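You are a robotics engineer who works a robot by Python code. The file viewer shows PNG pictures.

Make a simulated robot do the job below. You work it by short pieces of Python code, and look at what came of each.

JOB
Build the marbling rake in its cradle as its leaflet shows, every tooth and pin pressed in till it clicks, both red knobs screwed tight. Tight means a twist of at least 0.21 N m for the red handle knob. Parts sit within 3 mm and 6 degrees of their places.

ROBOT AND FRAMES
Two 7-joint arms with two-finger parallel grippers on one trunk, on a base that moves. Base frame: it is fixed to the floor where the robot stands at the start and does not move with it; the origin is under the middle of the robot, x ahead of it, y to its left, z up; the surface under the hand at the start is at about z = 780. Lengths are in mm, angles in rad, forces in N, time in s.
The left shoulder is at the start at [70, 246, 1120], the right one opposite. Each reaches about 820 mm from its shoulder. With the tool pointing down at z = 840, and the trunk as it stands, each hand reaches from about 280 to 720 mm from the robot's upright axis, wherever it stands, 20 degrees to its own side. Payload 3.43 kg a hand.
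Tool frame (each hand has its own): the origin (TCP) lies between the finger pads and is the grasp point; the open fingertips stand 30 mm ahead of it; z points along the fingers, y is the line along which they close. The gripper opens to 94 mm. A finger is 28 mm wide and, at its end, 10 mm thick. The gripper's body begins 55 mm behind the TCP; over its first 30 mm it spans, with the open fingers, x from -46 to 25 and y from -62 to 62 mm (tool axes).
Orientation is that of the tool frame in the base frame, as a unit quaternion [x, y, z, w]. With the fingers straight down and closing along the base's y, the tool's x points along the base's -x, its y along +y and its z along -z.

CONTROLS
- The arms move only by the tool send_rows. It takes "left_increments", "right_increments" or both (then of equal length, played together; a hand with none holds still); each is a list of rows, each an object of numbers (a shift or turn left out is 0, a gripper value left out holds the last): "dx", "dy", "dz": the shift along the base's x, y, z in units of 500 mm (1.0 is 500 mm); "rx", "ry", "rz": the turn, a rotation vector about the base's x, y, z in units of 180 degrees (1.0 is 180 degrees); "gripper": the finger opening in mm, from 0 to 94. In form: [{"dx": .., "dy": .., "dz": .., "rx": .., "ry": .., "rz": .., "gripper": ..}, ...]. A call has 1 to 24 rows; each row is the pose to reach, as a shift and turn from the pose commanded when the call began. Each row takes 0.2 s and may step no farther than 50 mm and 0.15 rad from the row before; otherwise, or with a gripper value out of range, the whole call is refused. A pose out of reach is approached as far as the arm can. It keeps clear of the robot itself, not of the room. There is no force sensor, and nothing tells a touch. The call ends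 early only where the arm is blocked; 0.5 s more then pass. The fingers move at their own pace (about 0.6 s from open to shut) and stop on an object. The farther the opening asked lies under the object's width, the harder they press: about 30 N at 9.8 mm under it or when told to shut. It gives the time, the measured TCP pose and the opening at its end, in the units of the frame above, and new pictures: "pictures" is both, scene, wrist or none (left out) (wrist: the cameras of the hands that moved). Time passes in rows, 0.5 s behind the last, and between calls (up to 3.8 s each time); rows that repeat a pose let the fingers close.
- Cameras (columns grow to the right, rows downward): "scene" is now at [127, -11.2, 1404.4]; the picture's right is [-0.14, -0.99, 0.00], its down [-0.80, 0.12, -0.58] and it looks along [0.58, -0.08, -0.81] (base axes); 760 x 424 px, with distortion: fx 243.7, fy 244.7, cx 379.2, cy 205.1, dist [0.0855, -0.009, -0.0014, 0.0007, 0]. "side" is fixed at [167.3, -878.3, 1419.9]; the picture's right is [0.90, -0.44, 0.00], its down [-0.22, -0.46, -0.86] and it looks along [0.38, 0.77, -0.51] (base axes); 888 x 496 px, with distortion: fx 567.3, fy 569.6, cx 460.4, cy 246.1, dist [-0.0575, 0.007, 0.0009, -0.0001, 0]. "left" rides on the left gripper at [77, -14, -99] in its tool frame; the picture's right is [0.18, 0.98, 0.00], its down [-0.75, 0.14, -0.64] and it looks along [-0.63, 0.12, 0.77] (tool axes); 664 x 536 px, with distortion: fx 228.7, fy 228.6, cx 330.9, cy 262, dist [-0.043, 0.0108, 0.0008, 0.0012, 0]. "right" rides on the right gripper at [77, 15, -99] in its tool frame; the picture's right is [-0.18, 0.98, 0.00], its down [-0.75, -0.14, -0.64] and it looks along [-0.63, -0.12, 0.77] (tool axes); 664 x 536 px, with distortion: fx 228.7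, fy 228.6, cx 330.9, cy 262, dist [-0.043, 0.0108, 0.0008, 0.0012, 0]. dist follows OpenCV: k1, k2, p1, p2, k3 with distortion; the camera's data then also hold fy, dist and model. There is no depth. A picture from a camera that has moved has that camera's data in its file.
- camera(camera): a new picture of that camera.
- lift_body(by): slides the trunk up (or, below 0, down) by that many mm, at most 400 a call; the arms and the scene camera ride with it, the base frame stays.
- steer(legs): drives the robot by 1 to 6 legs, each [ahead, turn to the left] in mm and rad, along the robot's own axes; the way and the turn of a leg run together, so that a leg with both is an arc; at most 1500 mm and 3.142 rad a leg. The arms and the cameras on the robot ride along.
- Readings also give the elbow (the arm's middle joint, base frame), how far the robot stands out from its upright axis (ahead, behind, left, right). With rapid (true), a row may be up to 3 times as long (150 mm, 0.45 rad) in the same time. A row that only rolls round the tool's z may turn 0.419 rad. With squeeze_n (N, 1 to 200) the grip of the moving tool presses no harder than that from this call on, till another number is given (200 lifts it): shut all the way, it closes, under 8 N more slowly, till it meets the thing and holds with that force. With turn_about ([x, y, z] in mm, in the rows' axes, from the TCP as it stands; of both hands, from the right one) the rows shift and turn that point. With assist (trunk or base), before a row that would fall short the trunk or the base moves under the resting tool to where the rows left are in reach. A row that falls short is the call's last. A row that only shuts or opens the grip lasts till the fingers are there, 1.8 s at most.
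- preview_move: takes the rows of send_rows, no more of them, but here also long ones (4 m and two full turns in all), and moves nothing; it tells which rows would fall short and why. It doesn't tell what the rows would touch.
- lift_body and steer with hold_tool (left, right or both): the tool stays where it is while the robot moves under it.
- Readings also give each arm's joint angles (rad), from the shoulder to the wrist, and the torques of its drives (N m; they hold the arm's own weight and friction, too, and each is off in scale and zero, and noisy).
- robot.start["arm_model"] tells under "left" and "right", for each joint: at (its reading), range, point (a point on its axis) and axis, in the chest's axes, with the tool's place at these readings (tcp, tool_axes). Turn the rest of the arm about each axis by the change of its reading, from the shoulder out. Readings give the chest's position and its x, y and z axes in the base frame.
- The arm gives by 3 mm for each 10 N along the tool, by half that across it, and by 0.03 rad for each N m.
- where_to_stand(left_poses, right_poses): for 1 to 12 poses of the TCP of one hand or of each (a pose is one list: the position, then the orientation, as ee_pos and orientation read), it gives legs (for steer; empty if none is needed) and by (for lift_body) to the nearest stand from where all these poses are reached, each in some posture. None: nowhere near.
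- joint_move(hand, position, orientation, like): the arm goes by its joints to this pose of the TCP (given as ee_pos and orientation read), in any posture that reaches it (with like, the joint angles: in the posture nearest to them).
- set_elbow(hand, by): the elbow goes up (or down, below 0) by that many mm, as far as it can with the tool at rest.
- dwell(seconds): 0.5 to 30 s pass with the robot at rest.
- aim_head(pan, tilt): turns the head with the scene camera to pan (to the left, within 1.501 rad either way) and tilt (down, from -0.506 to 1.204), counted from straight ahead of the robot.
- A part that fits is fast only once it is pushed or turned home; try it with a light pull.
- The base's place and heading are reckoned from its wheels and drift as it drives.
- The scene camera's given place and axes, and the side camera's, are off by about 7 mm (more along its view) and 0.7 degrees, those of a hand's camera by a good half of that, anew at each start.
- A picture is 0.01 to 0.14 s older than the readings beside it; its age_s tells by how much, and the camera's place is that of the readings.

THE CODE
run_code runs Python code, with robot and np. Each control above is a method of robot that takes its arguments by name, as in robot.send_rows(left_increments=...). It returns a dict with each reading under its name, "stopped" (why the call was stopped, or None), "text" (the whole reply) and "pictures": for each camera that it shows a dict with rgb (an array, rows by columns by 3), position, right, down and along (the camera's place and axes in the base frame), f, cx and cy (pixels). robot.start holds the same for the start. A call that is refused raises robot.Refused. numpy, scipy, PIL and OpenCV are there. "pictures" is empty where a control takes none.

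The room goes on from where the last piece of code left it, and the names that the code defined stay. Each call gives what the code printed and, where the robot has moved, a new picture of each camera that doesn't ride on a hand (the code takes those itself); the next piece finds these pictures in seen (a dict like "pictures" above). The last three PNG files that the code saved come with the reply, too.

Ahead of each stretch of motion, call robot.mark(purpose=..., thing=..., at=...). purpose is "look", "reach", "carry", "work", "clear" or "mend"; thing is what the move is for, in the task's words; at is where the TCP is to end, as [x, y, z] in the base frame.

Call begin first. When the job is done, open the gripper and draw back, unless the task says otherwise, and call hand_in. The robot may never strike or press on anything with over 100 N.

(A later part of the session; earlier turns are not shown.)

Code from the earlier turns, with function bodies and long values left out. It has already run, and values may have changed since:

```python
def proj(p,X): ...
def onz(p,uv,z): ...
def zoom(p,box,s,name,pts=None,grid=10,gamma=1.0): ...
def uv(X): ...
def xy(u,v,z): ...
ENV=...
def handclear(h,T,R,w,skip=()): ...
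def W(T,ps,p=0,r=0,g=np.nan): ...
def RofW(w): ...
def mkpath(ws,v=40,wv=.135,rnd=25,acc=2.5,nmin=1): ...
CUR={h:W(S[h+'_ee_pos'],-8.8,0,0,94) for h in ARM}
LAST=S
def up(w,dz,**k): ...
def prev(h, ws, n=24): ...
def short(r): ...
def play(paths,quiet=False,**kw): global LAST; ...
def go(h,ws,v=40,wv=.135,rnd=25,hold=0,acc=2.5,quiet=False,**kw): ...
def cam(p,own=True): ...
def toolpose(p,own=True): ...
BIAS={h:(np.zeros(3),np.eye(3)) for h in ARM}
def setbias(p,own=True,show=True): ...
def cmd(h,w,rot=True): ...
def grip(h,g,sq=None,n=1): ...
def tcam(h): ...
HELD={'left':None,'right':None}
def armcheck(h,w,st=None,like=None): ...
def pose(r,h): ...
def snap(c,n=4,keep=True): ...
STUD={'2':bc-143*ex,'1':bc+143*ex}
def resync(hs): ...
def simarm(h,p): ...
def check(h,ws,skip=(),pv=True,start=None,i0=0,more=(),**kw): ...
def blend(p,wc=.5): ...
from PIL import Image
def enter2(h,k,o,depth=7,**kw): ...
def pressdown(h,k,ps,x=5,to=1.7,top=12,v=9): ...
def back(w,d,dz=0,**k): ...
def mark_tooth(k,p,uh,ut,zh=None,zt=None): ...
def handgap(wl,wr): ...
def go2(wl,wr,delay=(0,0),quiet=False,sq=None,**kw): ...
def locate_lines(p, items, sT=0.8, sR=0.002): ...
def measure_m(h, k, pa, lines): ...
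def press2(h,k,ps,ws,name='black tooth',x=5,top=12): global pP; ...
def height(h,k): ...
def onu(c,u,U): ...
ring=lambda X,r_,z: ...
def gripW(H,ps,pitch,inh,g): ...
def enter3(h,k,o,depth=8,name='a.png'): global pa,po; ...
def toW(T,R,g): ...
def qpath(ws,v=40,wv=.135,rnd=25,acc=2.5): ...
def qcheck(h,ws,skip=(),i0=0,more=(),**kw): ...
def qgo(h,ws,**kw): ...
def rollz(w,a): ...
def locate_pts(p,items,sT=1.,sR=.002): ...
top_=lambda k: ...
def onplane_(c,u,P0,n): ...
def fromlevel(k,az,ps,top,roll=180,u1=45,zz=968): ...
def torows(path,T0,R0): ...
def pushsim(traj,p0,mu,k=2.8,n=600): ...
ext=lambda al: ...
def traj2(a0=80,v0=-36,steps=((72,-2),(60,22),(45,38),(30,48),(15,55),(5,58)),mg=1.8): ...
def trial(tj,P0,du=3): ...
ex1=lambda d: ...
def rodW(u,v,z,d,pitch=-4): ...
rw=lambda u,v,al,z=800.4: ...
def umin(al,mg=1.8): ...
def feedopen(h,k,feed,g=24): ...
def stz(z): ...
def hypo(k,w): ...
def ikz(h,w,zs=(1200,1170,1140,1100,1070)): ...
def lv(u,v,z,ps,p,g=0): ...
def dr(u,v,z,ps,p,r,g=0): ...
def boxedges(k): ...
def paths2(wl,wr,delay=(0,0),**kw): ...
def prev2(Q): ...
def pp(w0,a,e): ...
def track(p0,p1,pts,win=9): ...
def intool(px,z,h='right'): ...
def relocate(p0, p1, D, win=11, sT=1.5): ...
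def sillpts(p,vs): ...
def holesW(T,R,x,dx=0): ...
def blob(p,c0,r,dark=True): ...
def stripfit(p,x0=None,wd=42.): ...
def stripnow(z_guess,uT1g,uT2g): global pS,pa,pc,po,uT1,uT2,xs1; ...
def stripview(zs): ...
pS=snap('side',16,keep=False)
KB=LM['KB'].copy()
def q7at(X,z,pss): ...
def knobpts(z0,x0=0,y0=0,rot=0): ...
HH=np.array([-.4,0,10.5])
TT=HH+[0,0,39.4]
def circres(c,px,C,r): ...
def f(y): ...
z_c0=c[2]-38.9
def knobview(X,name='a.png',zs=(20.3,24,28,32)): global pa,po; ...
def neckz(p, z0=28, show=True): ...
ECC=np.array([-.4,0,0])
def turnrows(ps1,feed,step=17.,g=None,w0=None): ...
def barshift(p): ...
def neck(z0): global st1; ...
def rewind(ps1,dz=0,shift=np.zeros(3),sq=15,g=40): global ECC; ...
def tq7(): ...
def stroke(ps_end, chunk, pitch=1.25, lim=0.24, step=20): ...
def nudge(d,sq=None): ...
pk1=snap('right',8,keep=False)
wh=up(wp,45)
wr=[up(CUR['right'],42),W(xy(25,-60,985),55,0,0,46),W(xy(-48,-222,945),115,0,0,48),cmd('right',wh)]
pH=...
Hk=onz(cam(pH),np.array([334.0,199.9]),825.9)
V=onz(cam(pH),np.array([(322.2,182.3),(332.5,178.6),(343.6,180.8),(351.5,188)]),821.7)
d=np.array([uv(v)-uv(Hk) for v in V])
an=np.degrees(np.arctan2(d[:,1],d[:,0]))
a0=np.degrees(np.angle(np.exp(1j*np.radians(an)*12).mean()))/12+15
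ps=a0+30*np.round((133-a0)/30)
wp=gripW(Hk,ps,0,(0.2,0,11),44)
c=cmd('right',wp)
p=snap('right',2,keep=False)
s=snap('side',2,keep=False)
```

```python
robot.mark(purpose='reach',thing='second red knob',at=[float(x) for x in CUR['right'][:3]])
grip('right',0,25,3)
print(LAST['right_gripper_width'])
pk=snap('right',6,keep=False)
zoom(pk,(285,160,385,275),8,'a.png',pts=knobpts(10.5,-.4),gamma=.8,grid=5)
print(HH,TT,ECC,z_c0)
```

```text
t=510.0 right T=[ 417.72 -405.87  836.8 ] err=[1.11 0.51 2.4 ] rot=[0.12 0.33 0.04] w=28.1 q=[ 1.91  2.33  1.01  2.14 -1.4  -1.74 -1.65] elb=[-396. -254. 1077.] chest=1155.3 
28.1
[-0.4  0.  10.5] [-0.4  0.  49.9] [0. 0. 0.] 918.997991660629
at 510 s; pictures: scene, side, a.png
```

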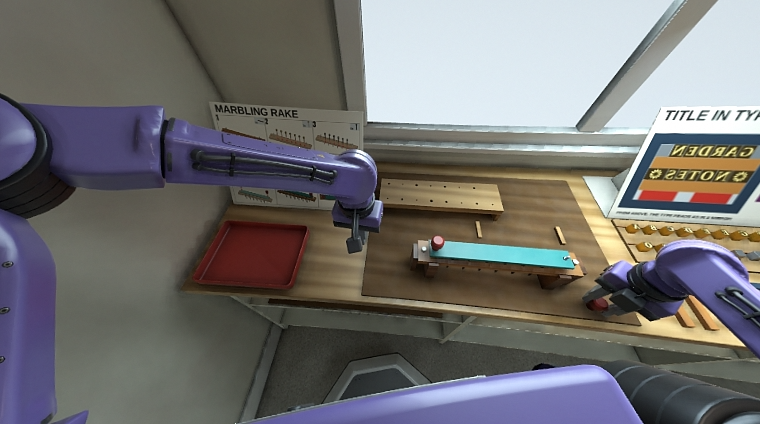

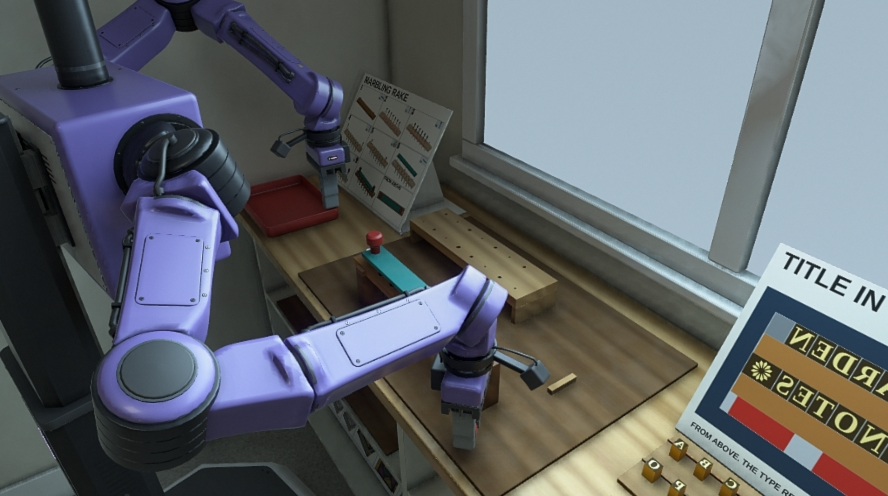

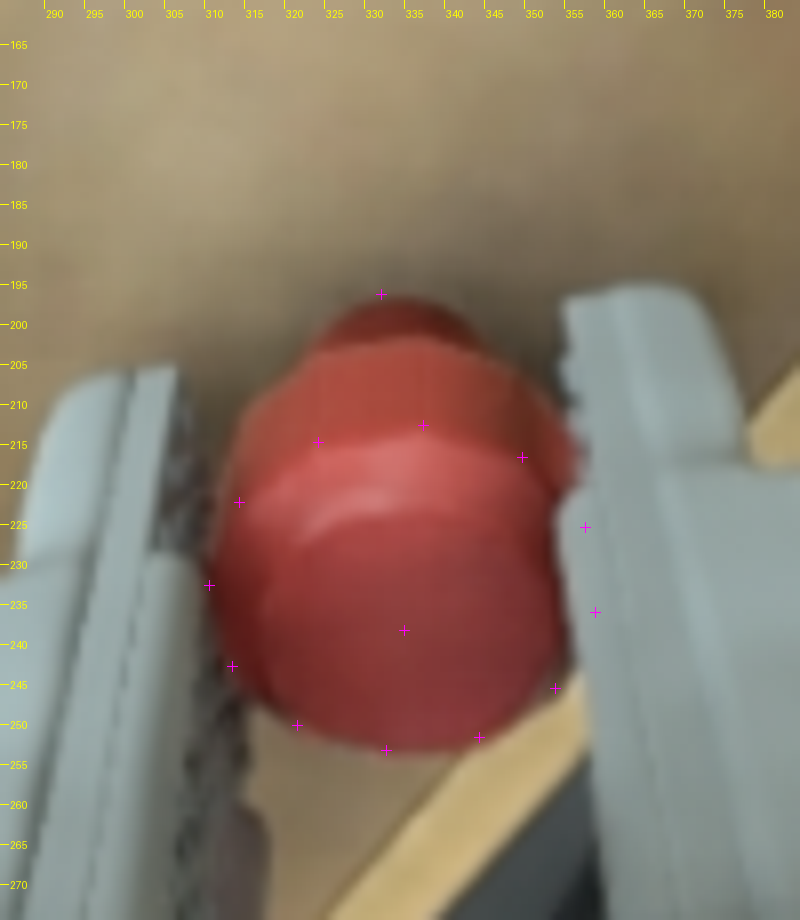

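```python
ENV.pop('KB',None)
HH=np.array([-.4,0,10.5]); TT=HH+[0,0,39.4]; ECC=np.array([-.4,0,0])
HELD['right']=np.array([[-.4,0,24,15],[-.4,0,41.5,8.5]],float)
BIAS['right']=(np.array([0.25,-0.5,3.0]),BIAS['right'][1])
st2=STUD['2'].copy(); print(uv(st2), ENV['stud2'], ENV['strip'])
for ps in (195,205,215):
    hov=cmd('right',gripW(st2+[0,0,41],ps,0,TT,0))
    w1=up(CUR['right'],105,ps=150); w2=up(hov,18); w2[3]=ps-8
    print(ps,hov)
    check('right',[w1,w2,hov],skip=(),more=[up(hov,-17),up(hov,-18,ps=ps-150),up(hov,-19,ps=ps-300)],rnd=25,v=40)
    a,q,ok=simarm('right',mkpath([CUR['right'],w1,w2,hov,up(hov,-17),up(hov,-19,ps=ps-300)])); print(a,q,ok)
print(robot.start['arm_model']['right'] if False else '')
```

```text
[   3.16 -147.14  871.4 ] (np.float64(0.24983360711618197), np.float64(6.249833607116182), np.float64(-149.7894909075548), np.float64(-143.7894909075548), np.float64(871.4019913655212), np.float64(903.4019913655212)) (-20, 25, -161, 153, 883, 891.6)
195 [ 466.75 -309.26  959.3   194.99   -0.16    0.      0.  ]
11 rows; fingers 26.0 stud2 @10; body 28.0 bar @0 held [5, 29, 41, 49, 40, 35, 26, 20, 18, 9, 5] arm 109 q [ 1.91  2.    1.29  2.25 -0.97 -2.06 -2.2 ] True OK
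109.22386580209852 [ 1.32  1.98  1.69  2.25 -1.05 -1.7   2.86] True
205 [ 466.72 -309.2   959.3   204.99   -0.16    0.03    0.  ]
13 rows; fingers 26.0 stud2 @12; body 27.5 bar @0 held [5, 27, 40, 49, 45, 37, 34, 27, 23, 20, 17, 9, 5] arm 109 q [ 1.94  2.    1.26  2.25 -0.96 -2.08 -2.37] True OK
109.26686540226254 [ 1.34  1.97  1.67  2.25 -1.05 -1.71  2.7 ] True
215 [ 466.67 -309.14  959.3   214.99   -0.15    0.06    0.  ]
14 rows; fingers 25.9 stud2 @13; body 27.8 bar @0 held [5, 28, 40, 50, 46, 39, 36, 30, 26, 22, 21, 18, 9, 5] arm 109 q [ 1.97  2.01  1.24  2.25 -0.96 -2.1  -2.53] True OK
109.30816567946178 [ 1.37  1.97  1.65  2.25 -1.05 -1.73  2.53] True
at 510 s; pictures: scene, side
```

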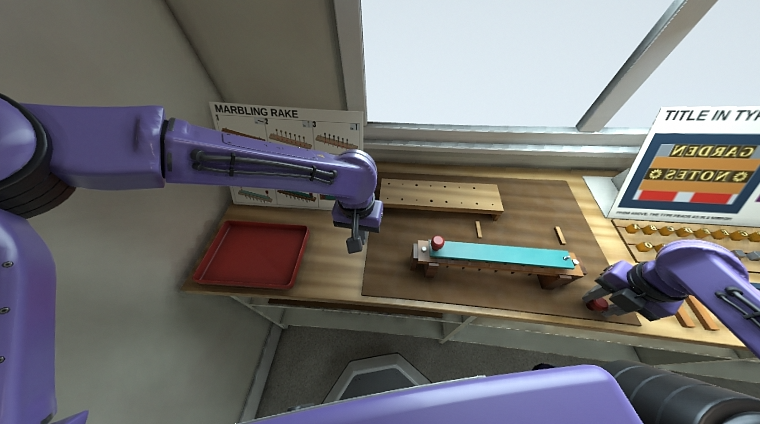

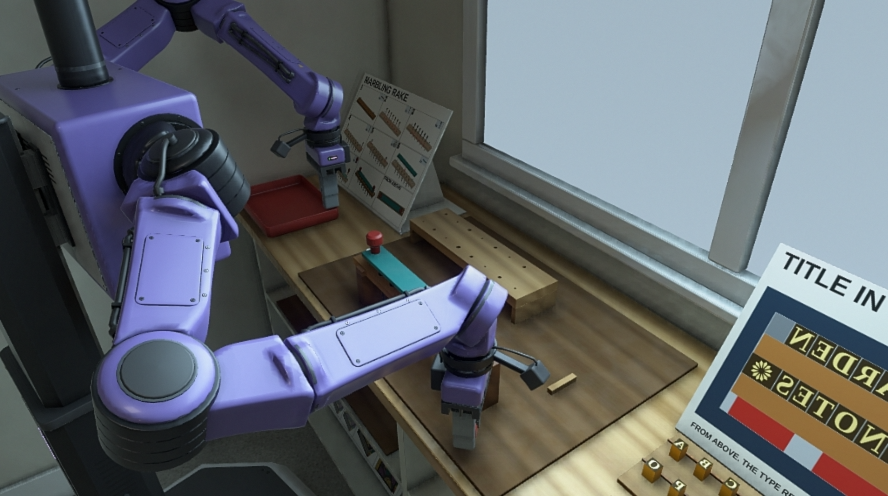

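```python
ps=215
hov=cmd('right',gripW(st2+[0,0,41],ps,0,TT,0))
w1=up(CUR['right'],105,ps=150); w2=up(hov,18); w2[3]=ps-8
robot.mark(purpose='carry',thing='second red knob',at=[float(x) for x in cmd('right',gripW(st2+[0,0,24],ps,0,TT,0))[:3]])
go('right',[w1,w2,hov],v=40,rnd=25,hold=1)
pa=snap('right',8,keep=False); sd=snap('side',12,keep=False)
P=np.array([top_('E2'),st2+[0,0,20.3],st2+[0,0,32]])
print(proj(cam(pa),P),proj(cam(sd),P))
Image.fromarray(pa['rgb']).save('r.png')
zoom(pa,(275,130,395,265),7.5,'a.png',pts=np.vstack([knobpts(10.5,-.4),proj(cam(pa),P)]),gamma=.8,grid=5)
zoom(sd,(435,285,505,365),12,'s.png',pts=proj(cam(sd),P),grid=5)
```

```text
t=513.4 right T=[ 466.84 -308.27  961.9 ] err=[0.16 0.87 2.6 ] rot=[-0.04 -0.21 -0.14] w=28.1 q=[ 1.98  2.    1.25  2.25 -0.95 -2.11 -2.52] elb=[-305. -284. 1108.] chest=1154.9 
[[363.19 204.38]
 [335.12 196.44]
 [335.41 203.01]] [[479.05 349.39]
 [468.31 335.2 ]
 [468.4  328.87]]
at 513 s; pictures: scene, side, r.png, a.png, s.png
```

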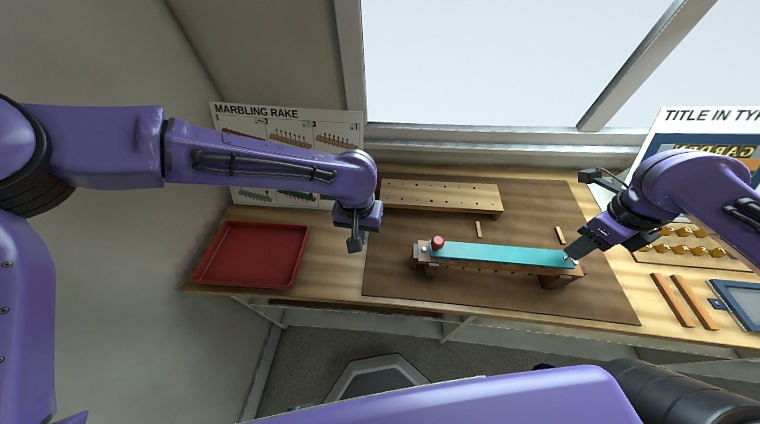

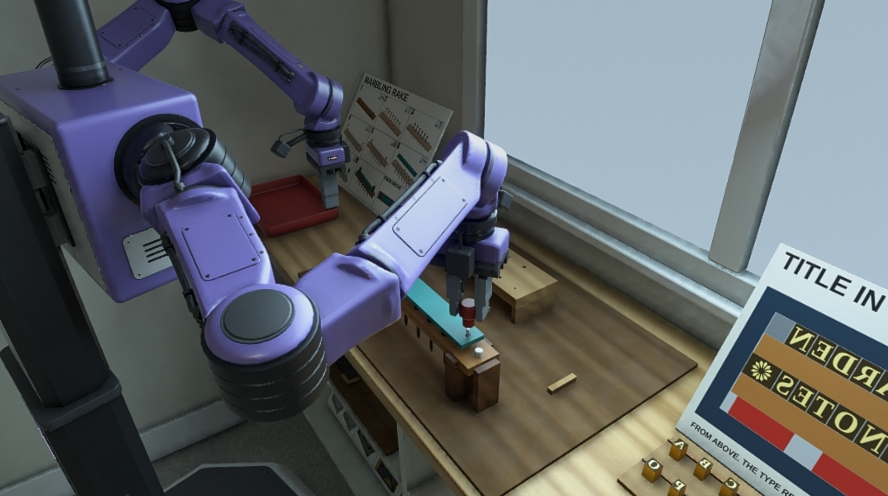

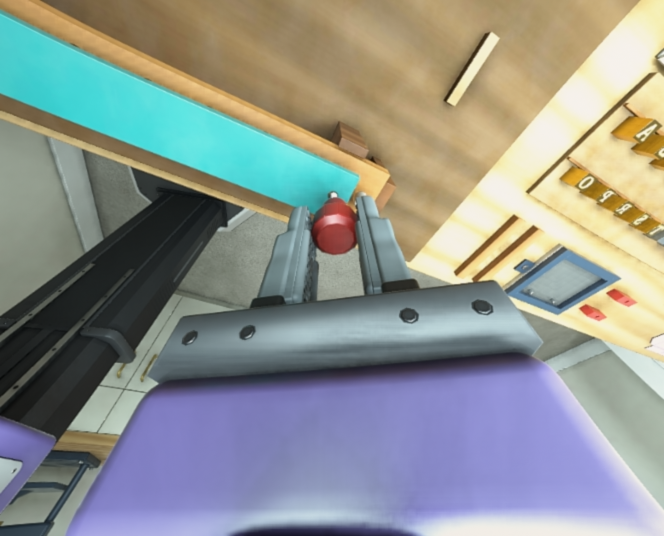

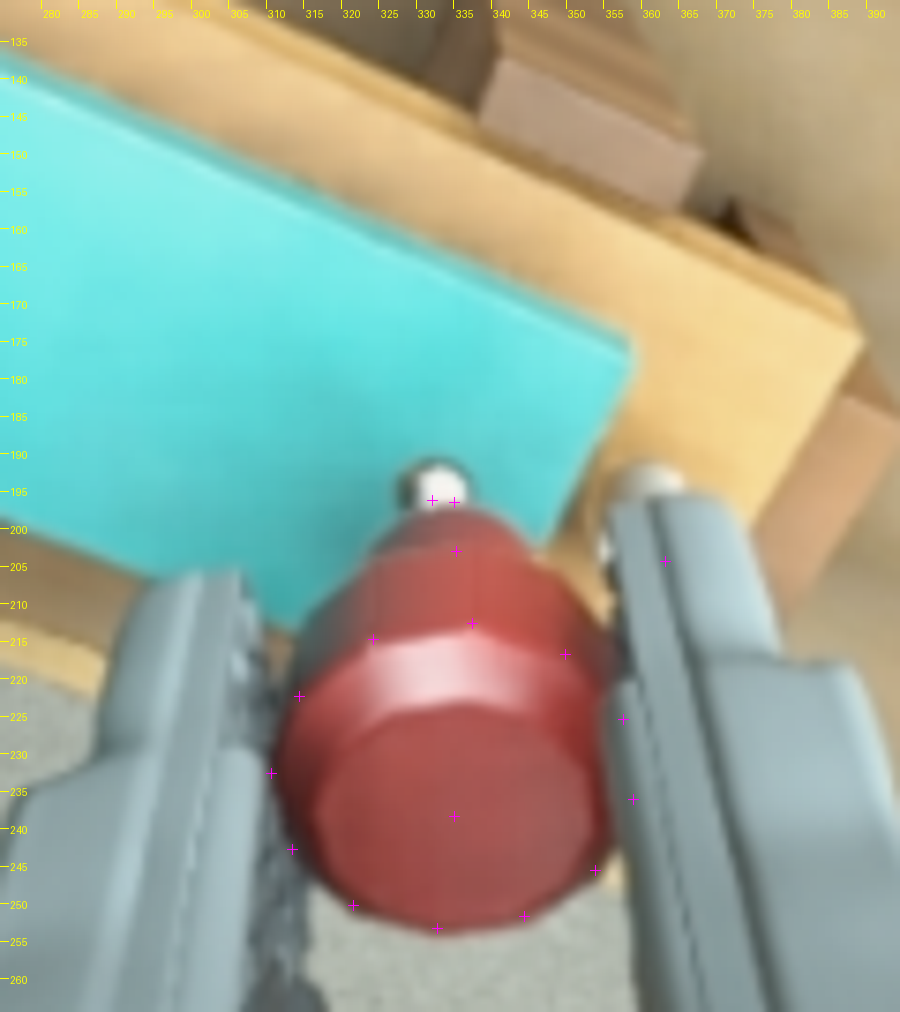

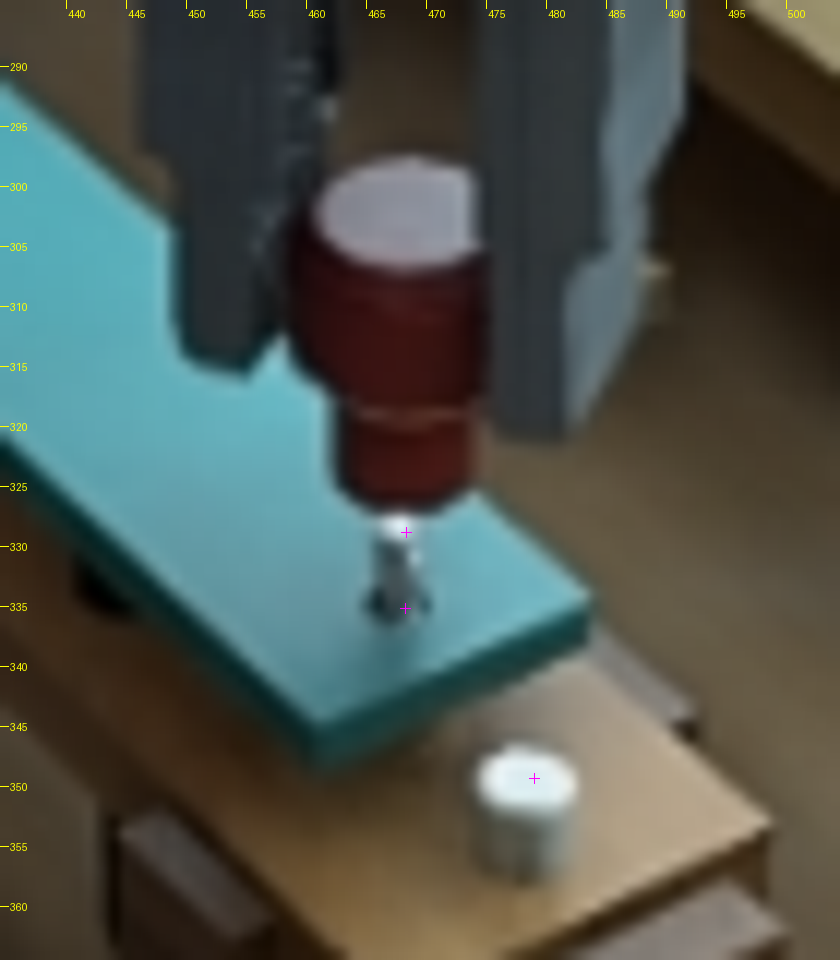

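```python
tc=tcam('right')
a=np.radians(np.arange(0,360,15))
def ring(c,r): return np.c_[c[0]+r*np.cos(a),c[1]+r*np.sin(a),np.full(len(a),c[2])]
zs=961.9-891.7
print('axis at strip level',proj(tc,[[-.4,0,zs],[.6,0,zs],[-.4,1,zs],[-.4,0,zs+1]]))
i1=zoom(pa,(315,180,352,212),26,None,pts=np.vstack([proj(tc,ring([-.4,0,zs],4.0)),proj(tc,ring([-.4,0,49.9],8.3))]),gamma=.8,grid=5)
i2=zoom(sd,(455,312,482,342),28,None,grid=5,gamma=.7)
im=Image.new('RGB',(i1.width+i2.width,max(i1.height,i2.height))); im.paste(i1,(0,0)); im.paste(i2,(i1.width,0)); im.save('a.png')
np.set_printoptions(linewidth=200)
print(sd['rgb'][318:339,459:478,1].astype(int))
print(sd['rgb'][318:327,459:478,0].astype(int))
```

```text
axis at strip level [[333.89 195.15]
 [333.68 193.96]
 [335.15 194.94]
 [333.88 194.62]]
[[183 185 182 105  42  34  23  22  22  21  21  21  19  17  18  38  46  50  52]
 [183 184 184 111  34  31  47  48  39  34  40  44  48  45  40  47  49  49  52]
 [179 180 181 110  33  16  19  24  29  34  36  34  23  21  26  52  67  54  50]
 [175 178 179 108  33  17  15  14  14  15  16  18  20  20  27  55  78  67  60]
 [174 175 177 107  33  17  18  18  18  18  18  21  23  25  30  56  81  82  81]
 [172 174 175 107  33  19  19  20  20  21  21  22  24  26  32  58  81  83  82]
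 [169 171 172 122  37  20  23  22  22  23  23  24  25  27  33  60  82  81  83]
 [169 170 172 144  57  20  21  24  23  24  24  25  25  27  44  77  83  81  84]
 [167 168 170 171 137  61  31  21  19  21  21  23  30  56 106 158 117  86  85]
 [167 168 169 171 169 149  97  63  70  79  61  60  83 142 174 180 164 116  86]
 [165 165 166 167 166 168 162 163 203 228 180 160 170 176 178 179 182 170 120]
 [162 162 163 164 163 163 155 142 179 213 180 162 171 174 173 177 181 182 173]
 [159 160 160 161 161 162 151 101  90 119 159 161 166 171 173 177 179 180 181]
 [156 156 157 157 158 159 152 102  71  88 178 163 164 168 172 176 179 179 180]
 [153 153 153 153 154 156 152 105  82  89 137 151 162 166 169 174 178 178 179]
 [152 151 152 151 152 155 152 101  82  85 110 149 166 167 168 172 174 175 178]
 [149 149 149 149 151 152 120  57  74  79  96 123 166 167 169 171 173 174 177]
 [148 148 148 148 148 145  94  43  62  73 112  98 160 163 166 170 172 173 177]
 [147 146 146 145 144 143 118  77  63  86 133 131 157 160 163 168 173 175 180]
 [145 145 145 142 139 138 130 108  98 113 122 142 152 158 162 170 177 178 167]
 [143 143 143 140 136 132 124 112 107 111 123 141 152 160 166 172 163 127  94]]
[[106 115 129  80  45  55  53  56  57  56  56  55  51  47  46  59  56  51  48]
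 [105 110 124  78  31  48  74  79  72  69  76  79  82  79  70  70  60  51  49]
 [102 107 121  76  31  34  46  55  63  70  73  71  61  57  58  76  80  58  49]
 [101 106 121  76  32  36  44  46  48  51  54  58  60  59  61  80  93  74  63]
 [102 106 120  76  32  38  48  51  53  56  58  63  65  65  66  83  98  93  89]
 [102 106 118  75  31  39  50  56  58  60  62  65  68  67  67  84  99  95  93]
 [101 105 114  86  31  38  54  59  60  63  65  67  68  66  64  81  96  93  93]
 [102 104 111 100  38  27  45  56  59  61  62  63  59  52  57  80  84  86  93]
 [101 102 107 117 101  47  37  39  43  47  46  45  44  56  90 132  96  78  88]]
at 513 s; pictures: a.png
```

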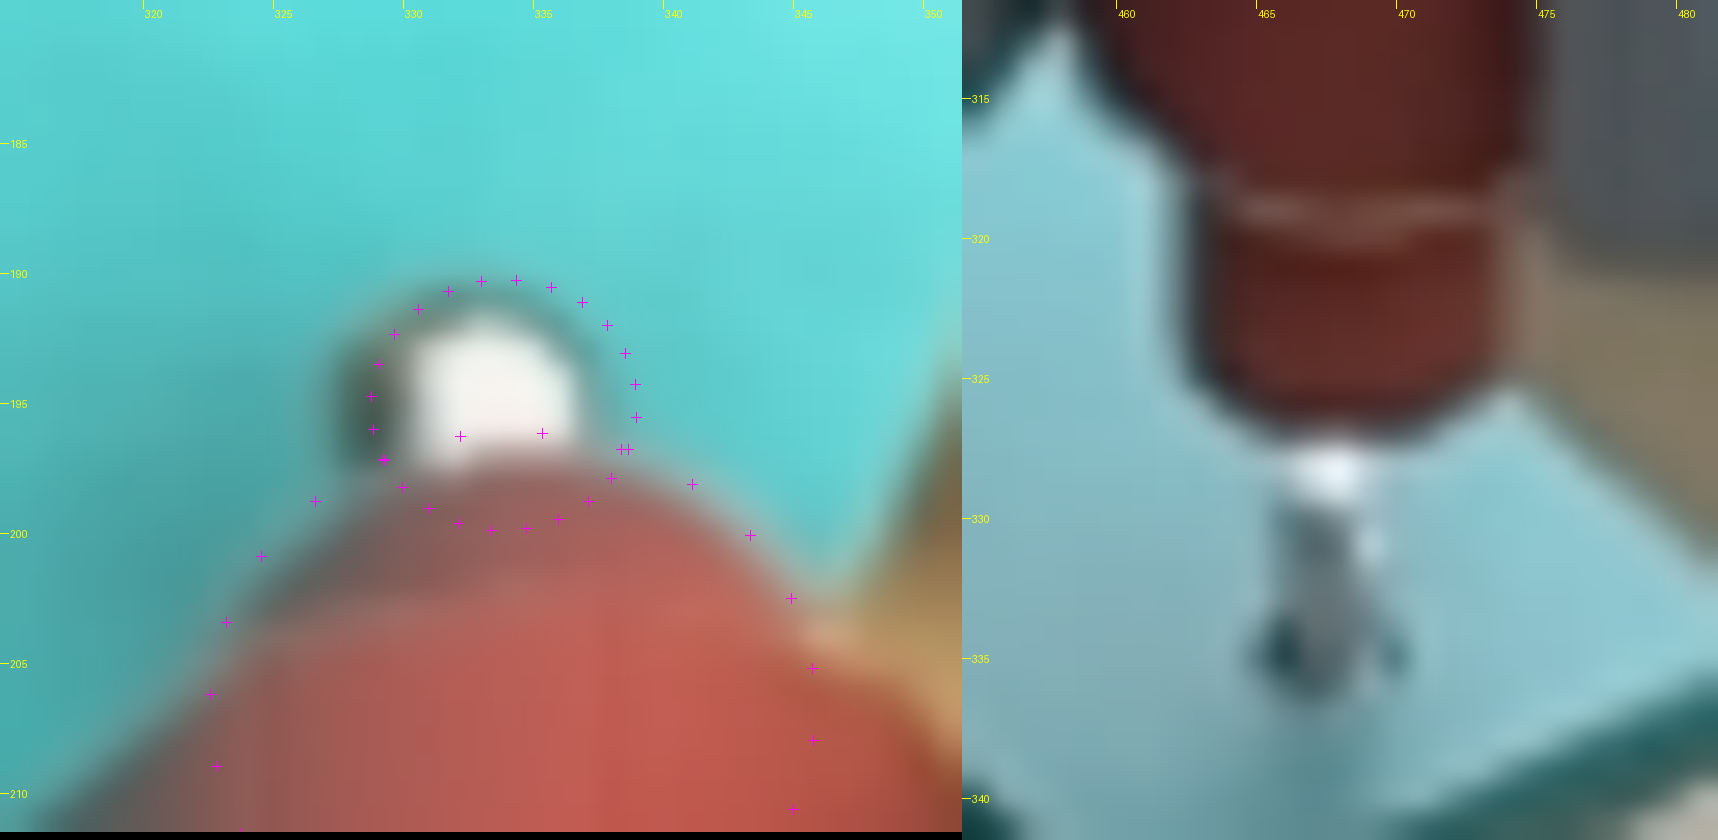

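```python
R_=RofW(CUR['right']); d=R_@np.array([.25,-.6,0]); print('shift',d,'side px',proj(cam(sd),[st2+[0,0,41],st2+[0,0,41]+d]))
off=np.array([467.7,328.2])-proj(cam(sd),[st2+[0,0,32]])[0]
for zb in (39,40,41,42): print(zb,(proj(cam(sd),ring(st2+[0,0,zb],8.5))+off)[:,1].max())
w0=CUR['right'].copy(); z_c0=w0[2]-40.6
w1=w0.copy(); w1[:2]+=d[:2]; w1[2]=z_c0+35; w2=w1.copy(); w2[2]=z_c0+27.5
go('right',[w1,w2],v=4,rnd=2,acc=1.5,hold=1)
T,R=pose(LAST,'right'); print('cmd bottom %.1f reading bottom %.1f'%(CUR['right'][2]-z_c0,T[2]-TT[2]-871.4),LAST['right_joint torques'])
def kv(name='a.png'):
    global pa,sd
    pa=snap('right',8,keep=False); sd=snap('side',12,keep=False); T,R=pose(LAST,'right')
    i1=zoom(pa,(285,160,385,275),7.5,None,pts=knobpts(10.5,-.4),gamma=.8,grid=5)
    i2=zoom(sd,(440,295,500,365),12.3,None,grid=5,gamma=.7,pts=proj(cam(sd),ring(st2+[0,0,20.3],8.5))[::2]+off)
    im=Image.new('RGB',(i1.width+i2.width,max(i1.height,i2.height))); im.paste(i1,(0,0)); im.paste(i2,(i1.width,0)); im.save(name)
kv()
```

```text
shift [-0.23  0.61  0.  ] side px [[468.48 323.94]
 [468.14 323.75]]
39 328.1127249749333
40 327.56032704553655
41 327.0072089695689
42 326.4533695166442
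t=514.8 right T=[ 466.44 -308.87  948.7 ] err=[ 0.   -0.34  2.5 ] rot=[-0.04 -0.21 -0.29] w=28.1 q=[ 1.98  2.01  1.2   2.25 -1.   -2.07 -2.55] elb=[-309. -282. 1104.] chest=1154.9 
cmd bottom 27.5 reading bottom 27.4 [3.4, -5.68, 7.0, 0.65, -0.07, 0.04, 0.04]
at 515 s; pictures: scene, side, a.png
```

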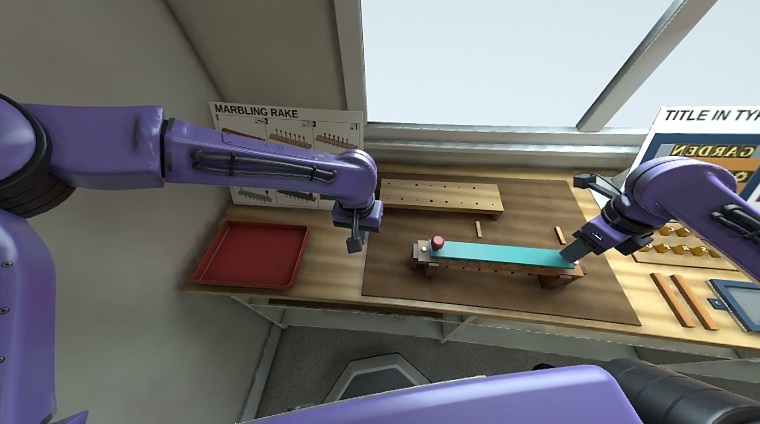

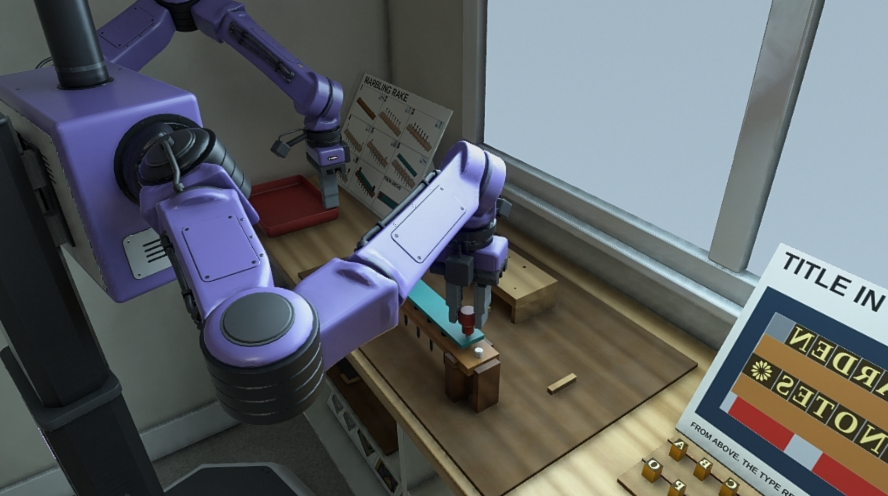

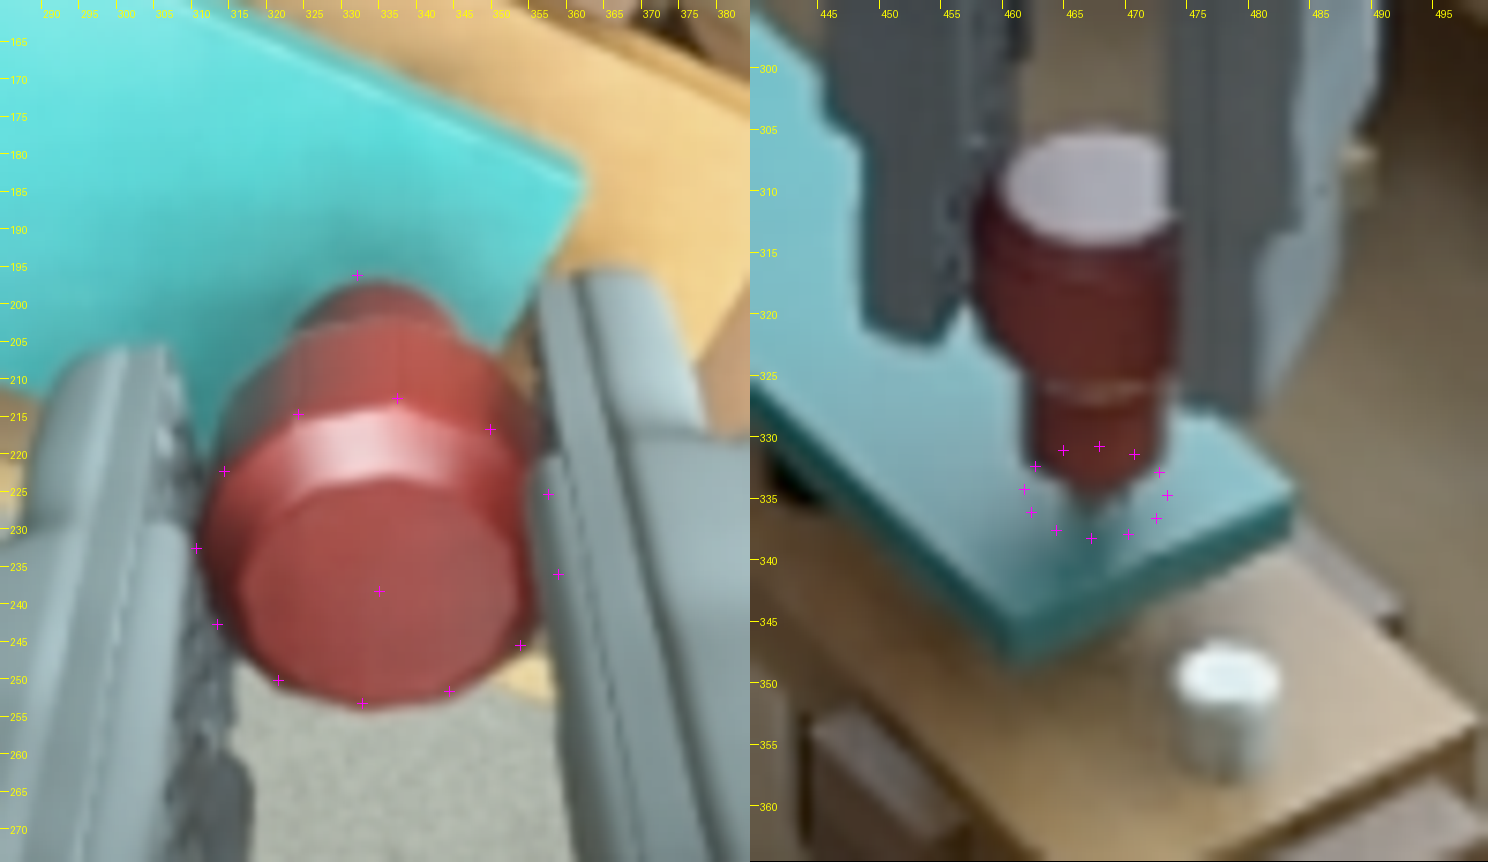

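```python
w=CUR['right'].copy(); w[2]=z_c0+22.0
go('right',[w],v=3,acc=1.5,hold=1)
T,R=pose(LAST,'right'); print('cmd bottom %.1f reading bottom %.1f'%(CUR['right'][2]-z_c0,T[2]-TT[2]-871.4),LAST['right_joint torques'])
kv()
def sidez():
    # knob top face centre in the side picture
    g=sd['rgb'][295:322,455:480].astype(float); m=(g[:,:,2]>120)&(g[:,:,0]>g[:,:,1]-3)
    col=g[:,11:14,2].mean(1); ys=np.arange(295,322); hi=col.max(); 
    i=np.argmax(col); j=i
    while col[j]>(hi+35)/2: j+=1
    return ys[j-1]+(col[j-1]-(hi+35)/2)/(col[j-1]-col[j])
print('top face front edge',sidez())
print(short(prev('right',[up(CUR['right'],-.5,ps=65),up(CUR['right'],-1,ps=-85)])))
print(short(prev('right',[up(CUR['right'],-.5,ps=65),up(CUR['right'],-1,ps=-115)])))
```

```text
t=515.8 right T=[ 466.93 -307.77  945.9 ] err=[0.49 0.77 5.2 ] rot=[-0.08 -0.11 -0.29] w=28.1 q=[ 1.98  2.01  1.19  2.25 -1.02 -2.05 -2.56] elb=[-308. -282. 1104.] chest=1155.0 
cmd bottom 22.0 reading bottom 24.6 [2.11, -5.7, 5.29, 1.36, 0.73, 0.38, 0.05]
top face front edge 316.4170731707317
OK
OK
at 516 s; pictures: scene, side, a.png
```

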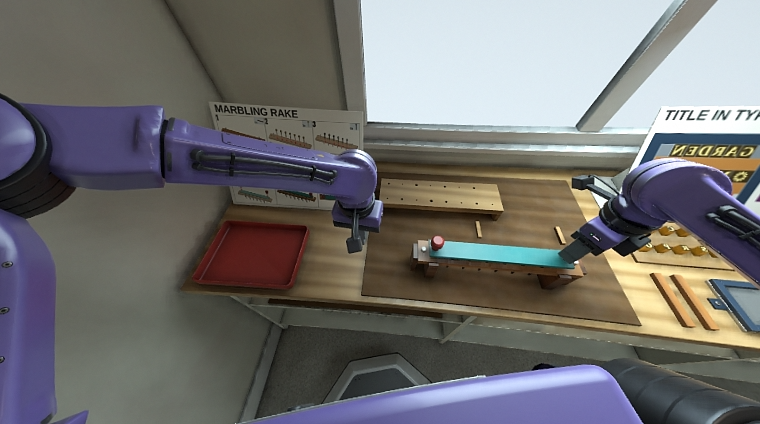

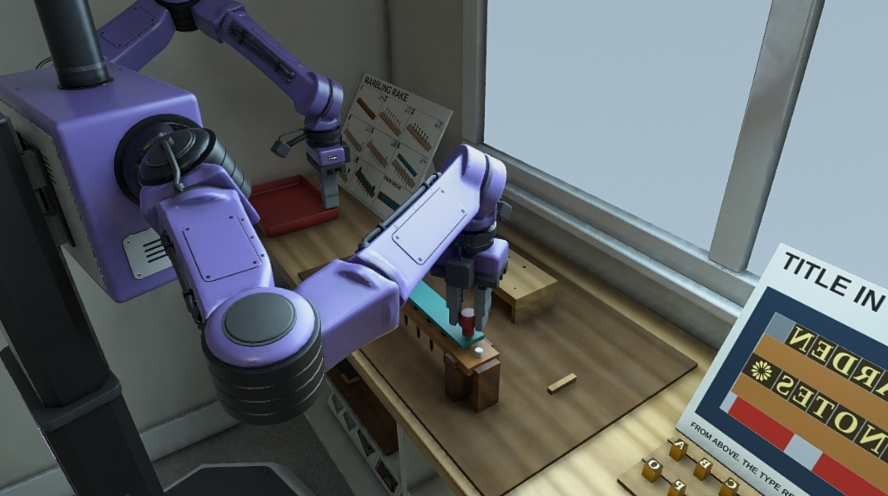

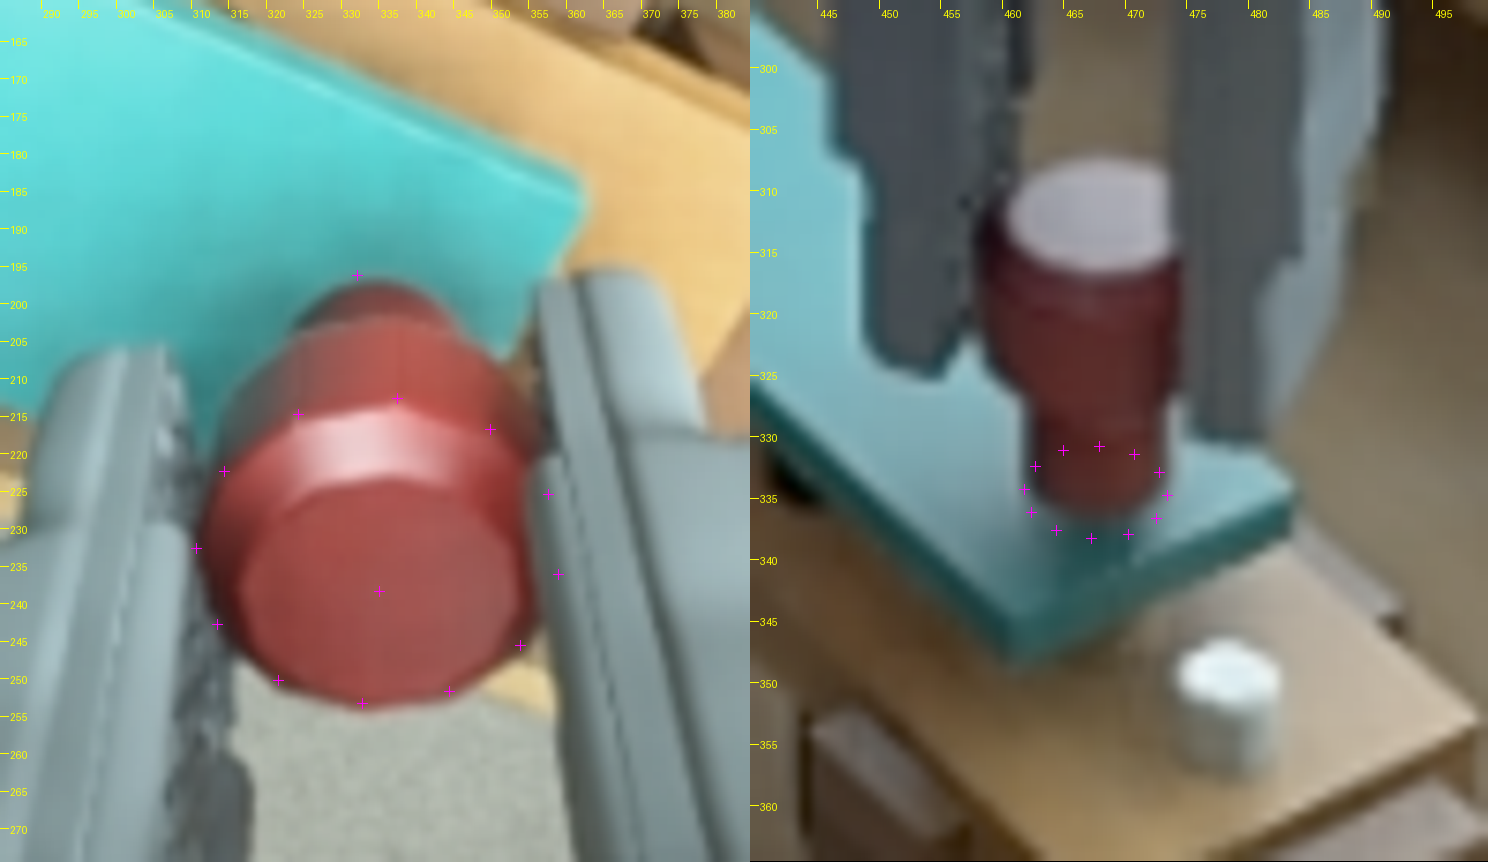

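```python
robot.mark(purpose='work',thing='second red knob',at=[float(x) for x in CUR['right'][:3]-[0,0,4]])
play({'right':turnrows(-85,.5,step=20)})
T,R=pose(LAST,'right'); print('cmd bottom %.1f reading bottom %.1f'%(CUR['right'][2]-z_c0,T[2]-TT[2]-871.4),LAST['right_joint torques'])
kv()
```

```text
t=519.7 right T=[ 467.55 -309.66  943.4 ] err=[ 1.5  -1.24  3.2 ] rot=[-0.14 -0.14 -0.14] w=28.1 q=[ 1.35  1.97  1.68  2.25 -1.03 -1.74  2.54] elb=[-306. -286. 1175.] chest=1154.9 
cmd bottom 21.5 reading bottom 22.1 [1.7, 2.9, 6.39, 0.06, 0.27, -0.04, 0.15]
at 520 s; pictures: scene, side, a.png
```

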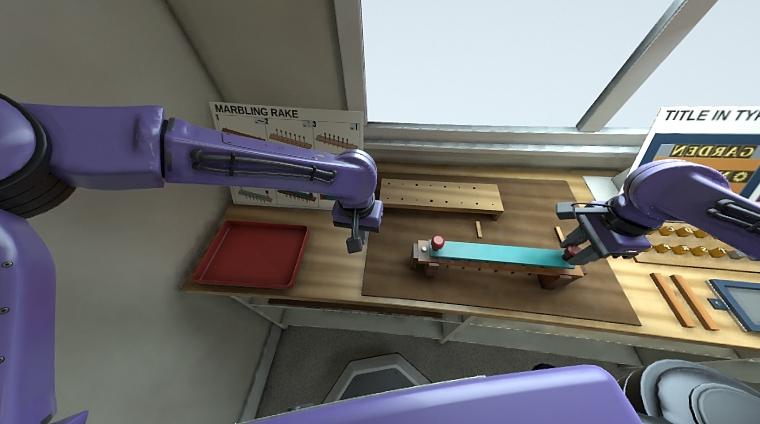

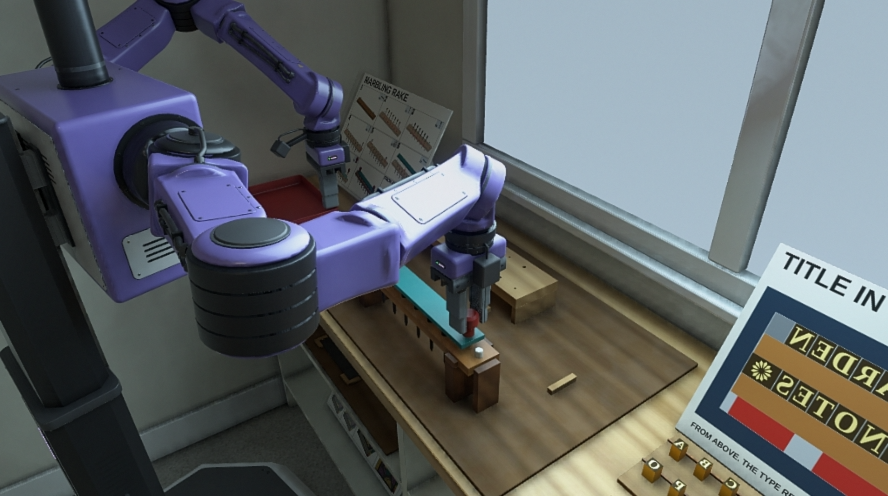

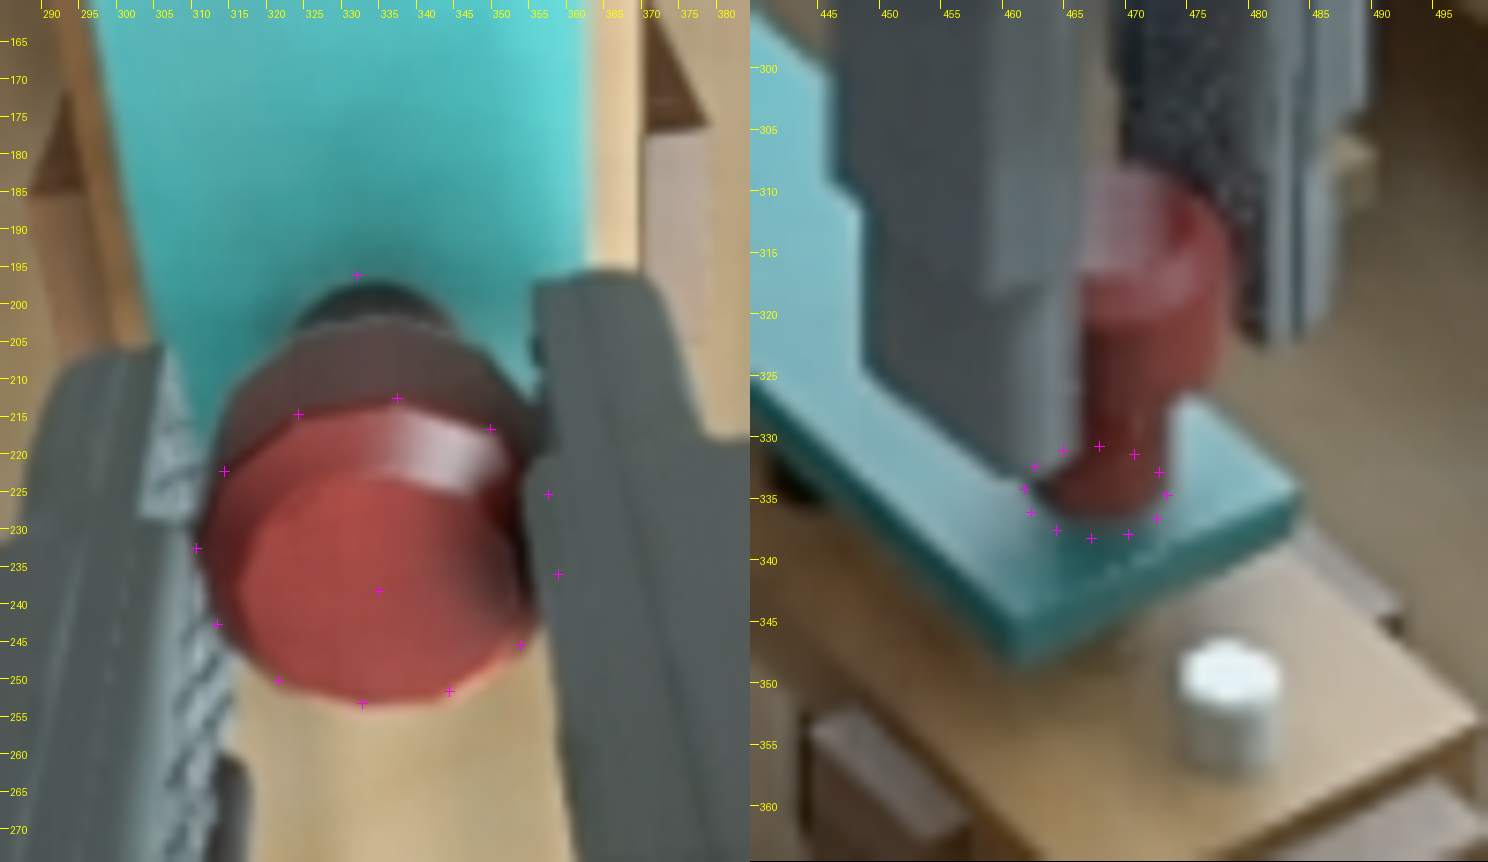

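```python
TURN=300
rewind(215,dz=.8,sq=15)
T,R=pose(LAST,'right'); print('cmd bottom %.1f reading bottom %.1f'%(CUR['right'][2]-z_c0,T[2]-TT[2]-871.4),LAST['right_joint torques'])
kv(); print('top face front edge',sidez())
print(short(prev('right',[up(CUR['right'],-.5,ps=65),up(CUR['right'],-1,ps=-100)])))
```

```text
t=525.5 right T=[ 466.94 -308.37  941.9 ] err=[0.79 0.45 0.9 ] rot=[-0.08 -0.11 -0.04] w=28.1 q=[ 1.98  2.01  1.19  2.25 -1.02 -2.05 -2.56] elb=[-311. -281. 1104.] chest=1155.1 
cmd bottom 22.3 reading bottom 20.6 [3.1, -4.91, 7.8, 1.34, 0.41, 0.03, 0.13]
top face front edge 316.7368421052632
OK
at 526 s; pictures: scene, side, a.png
```

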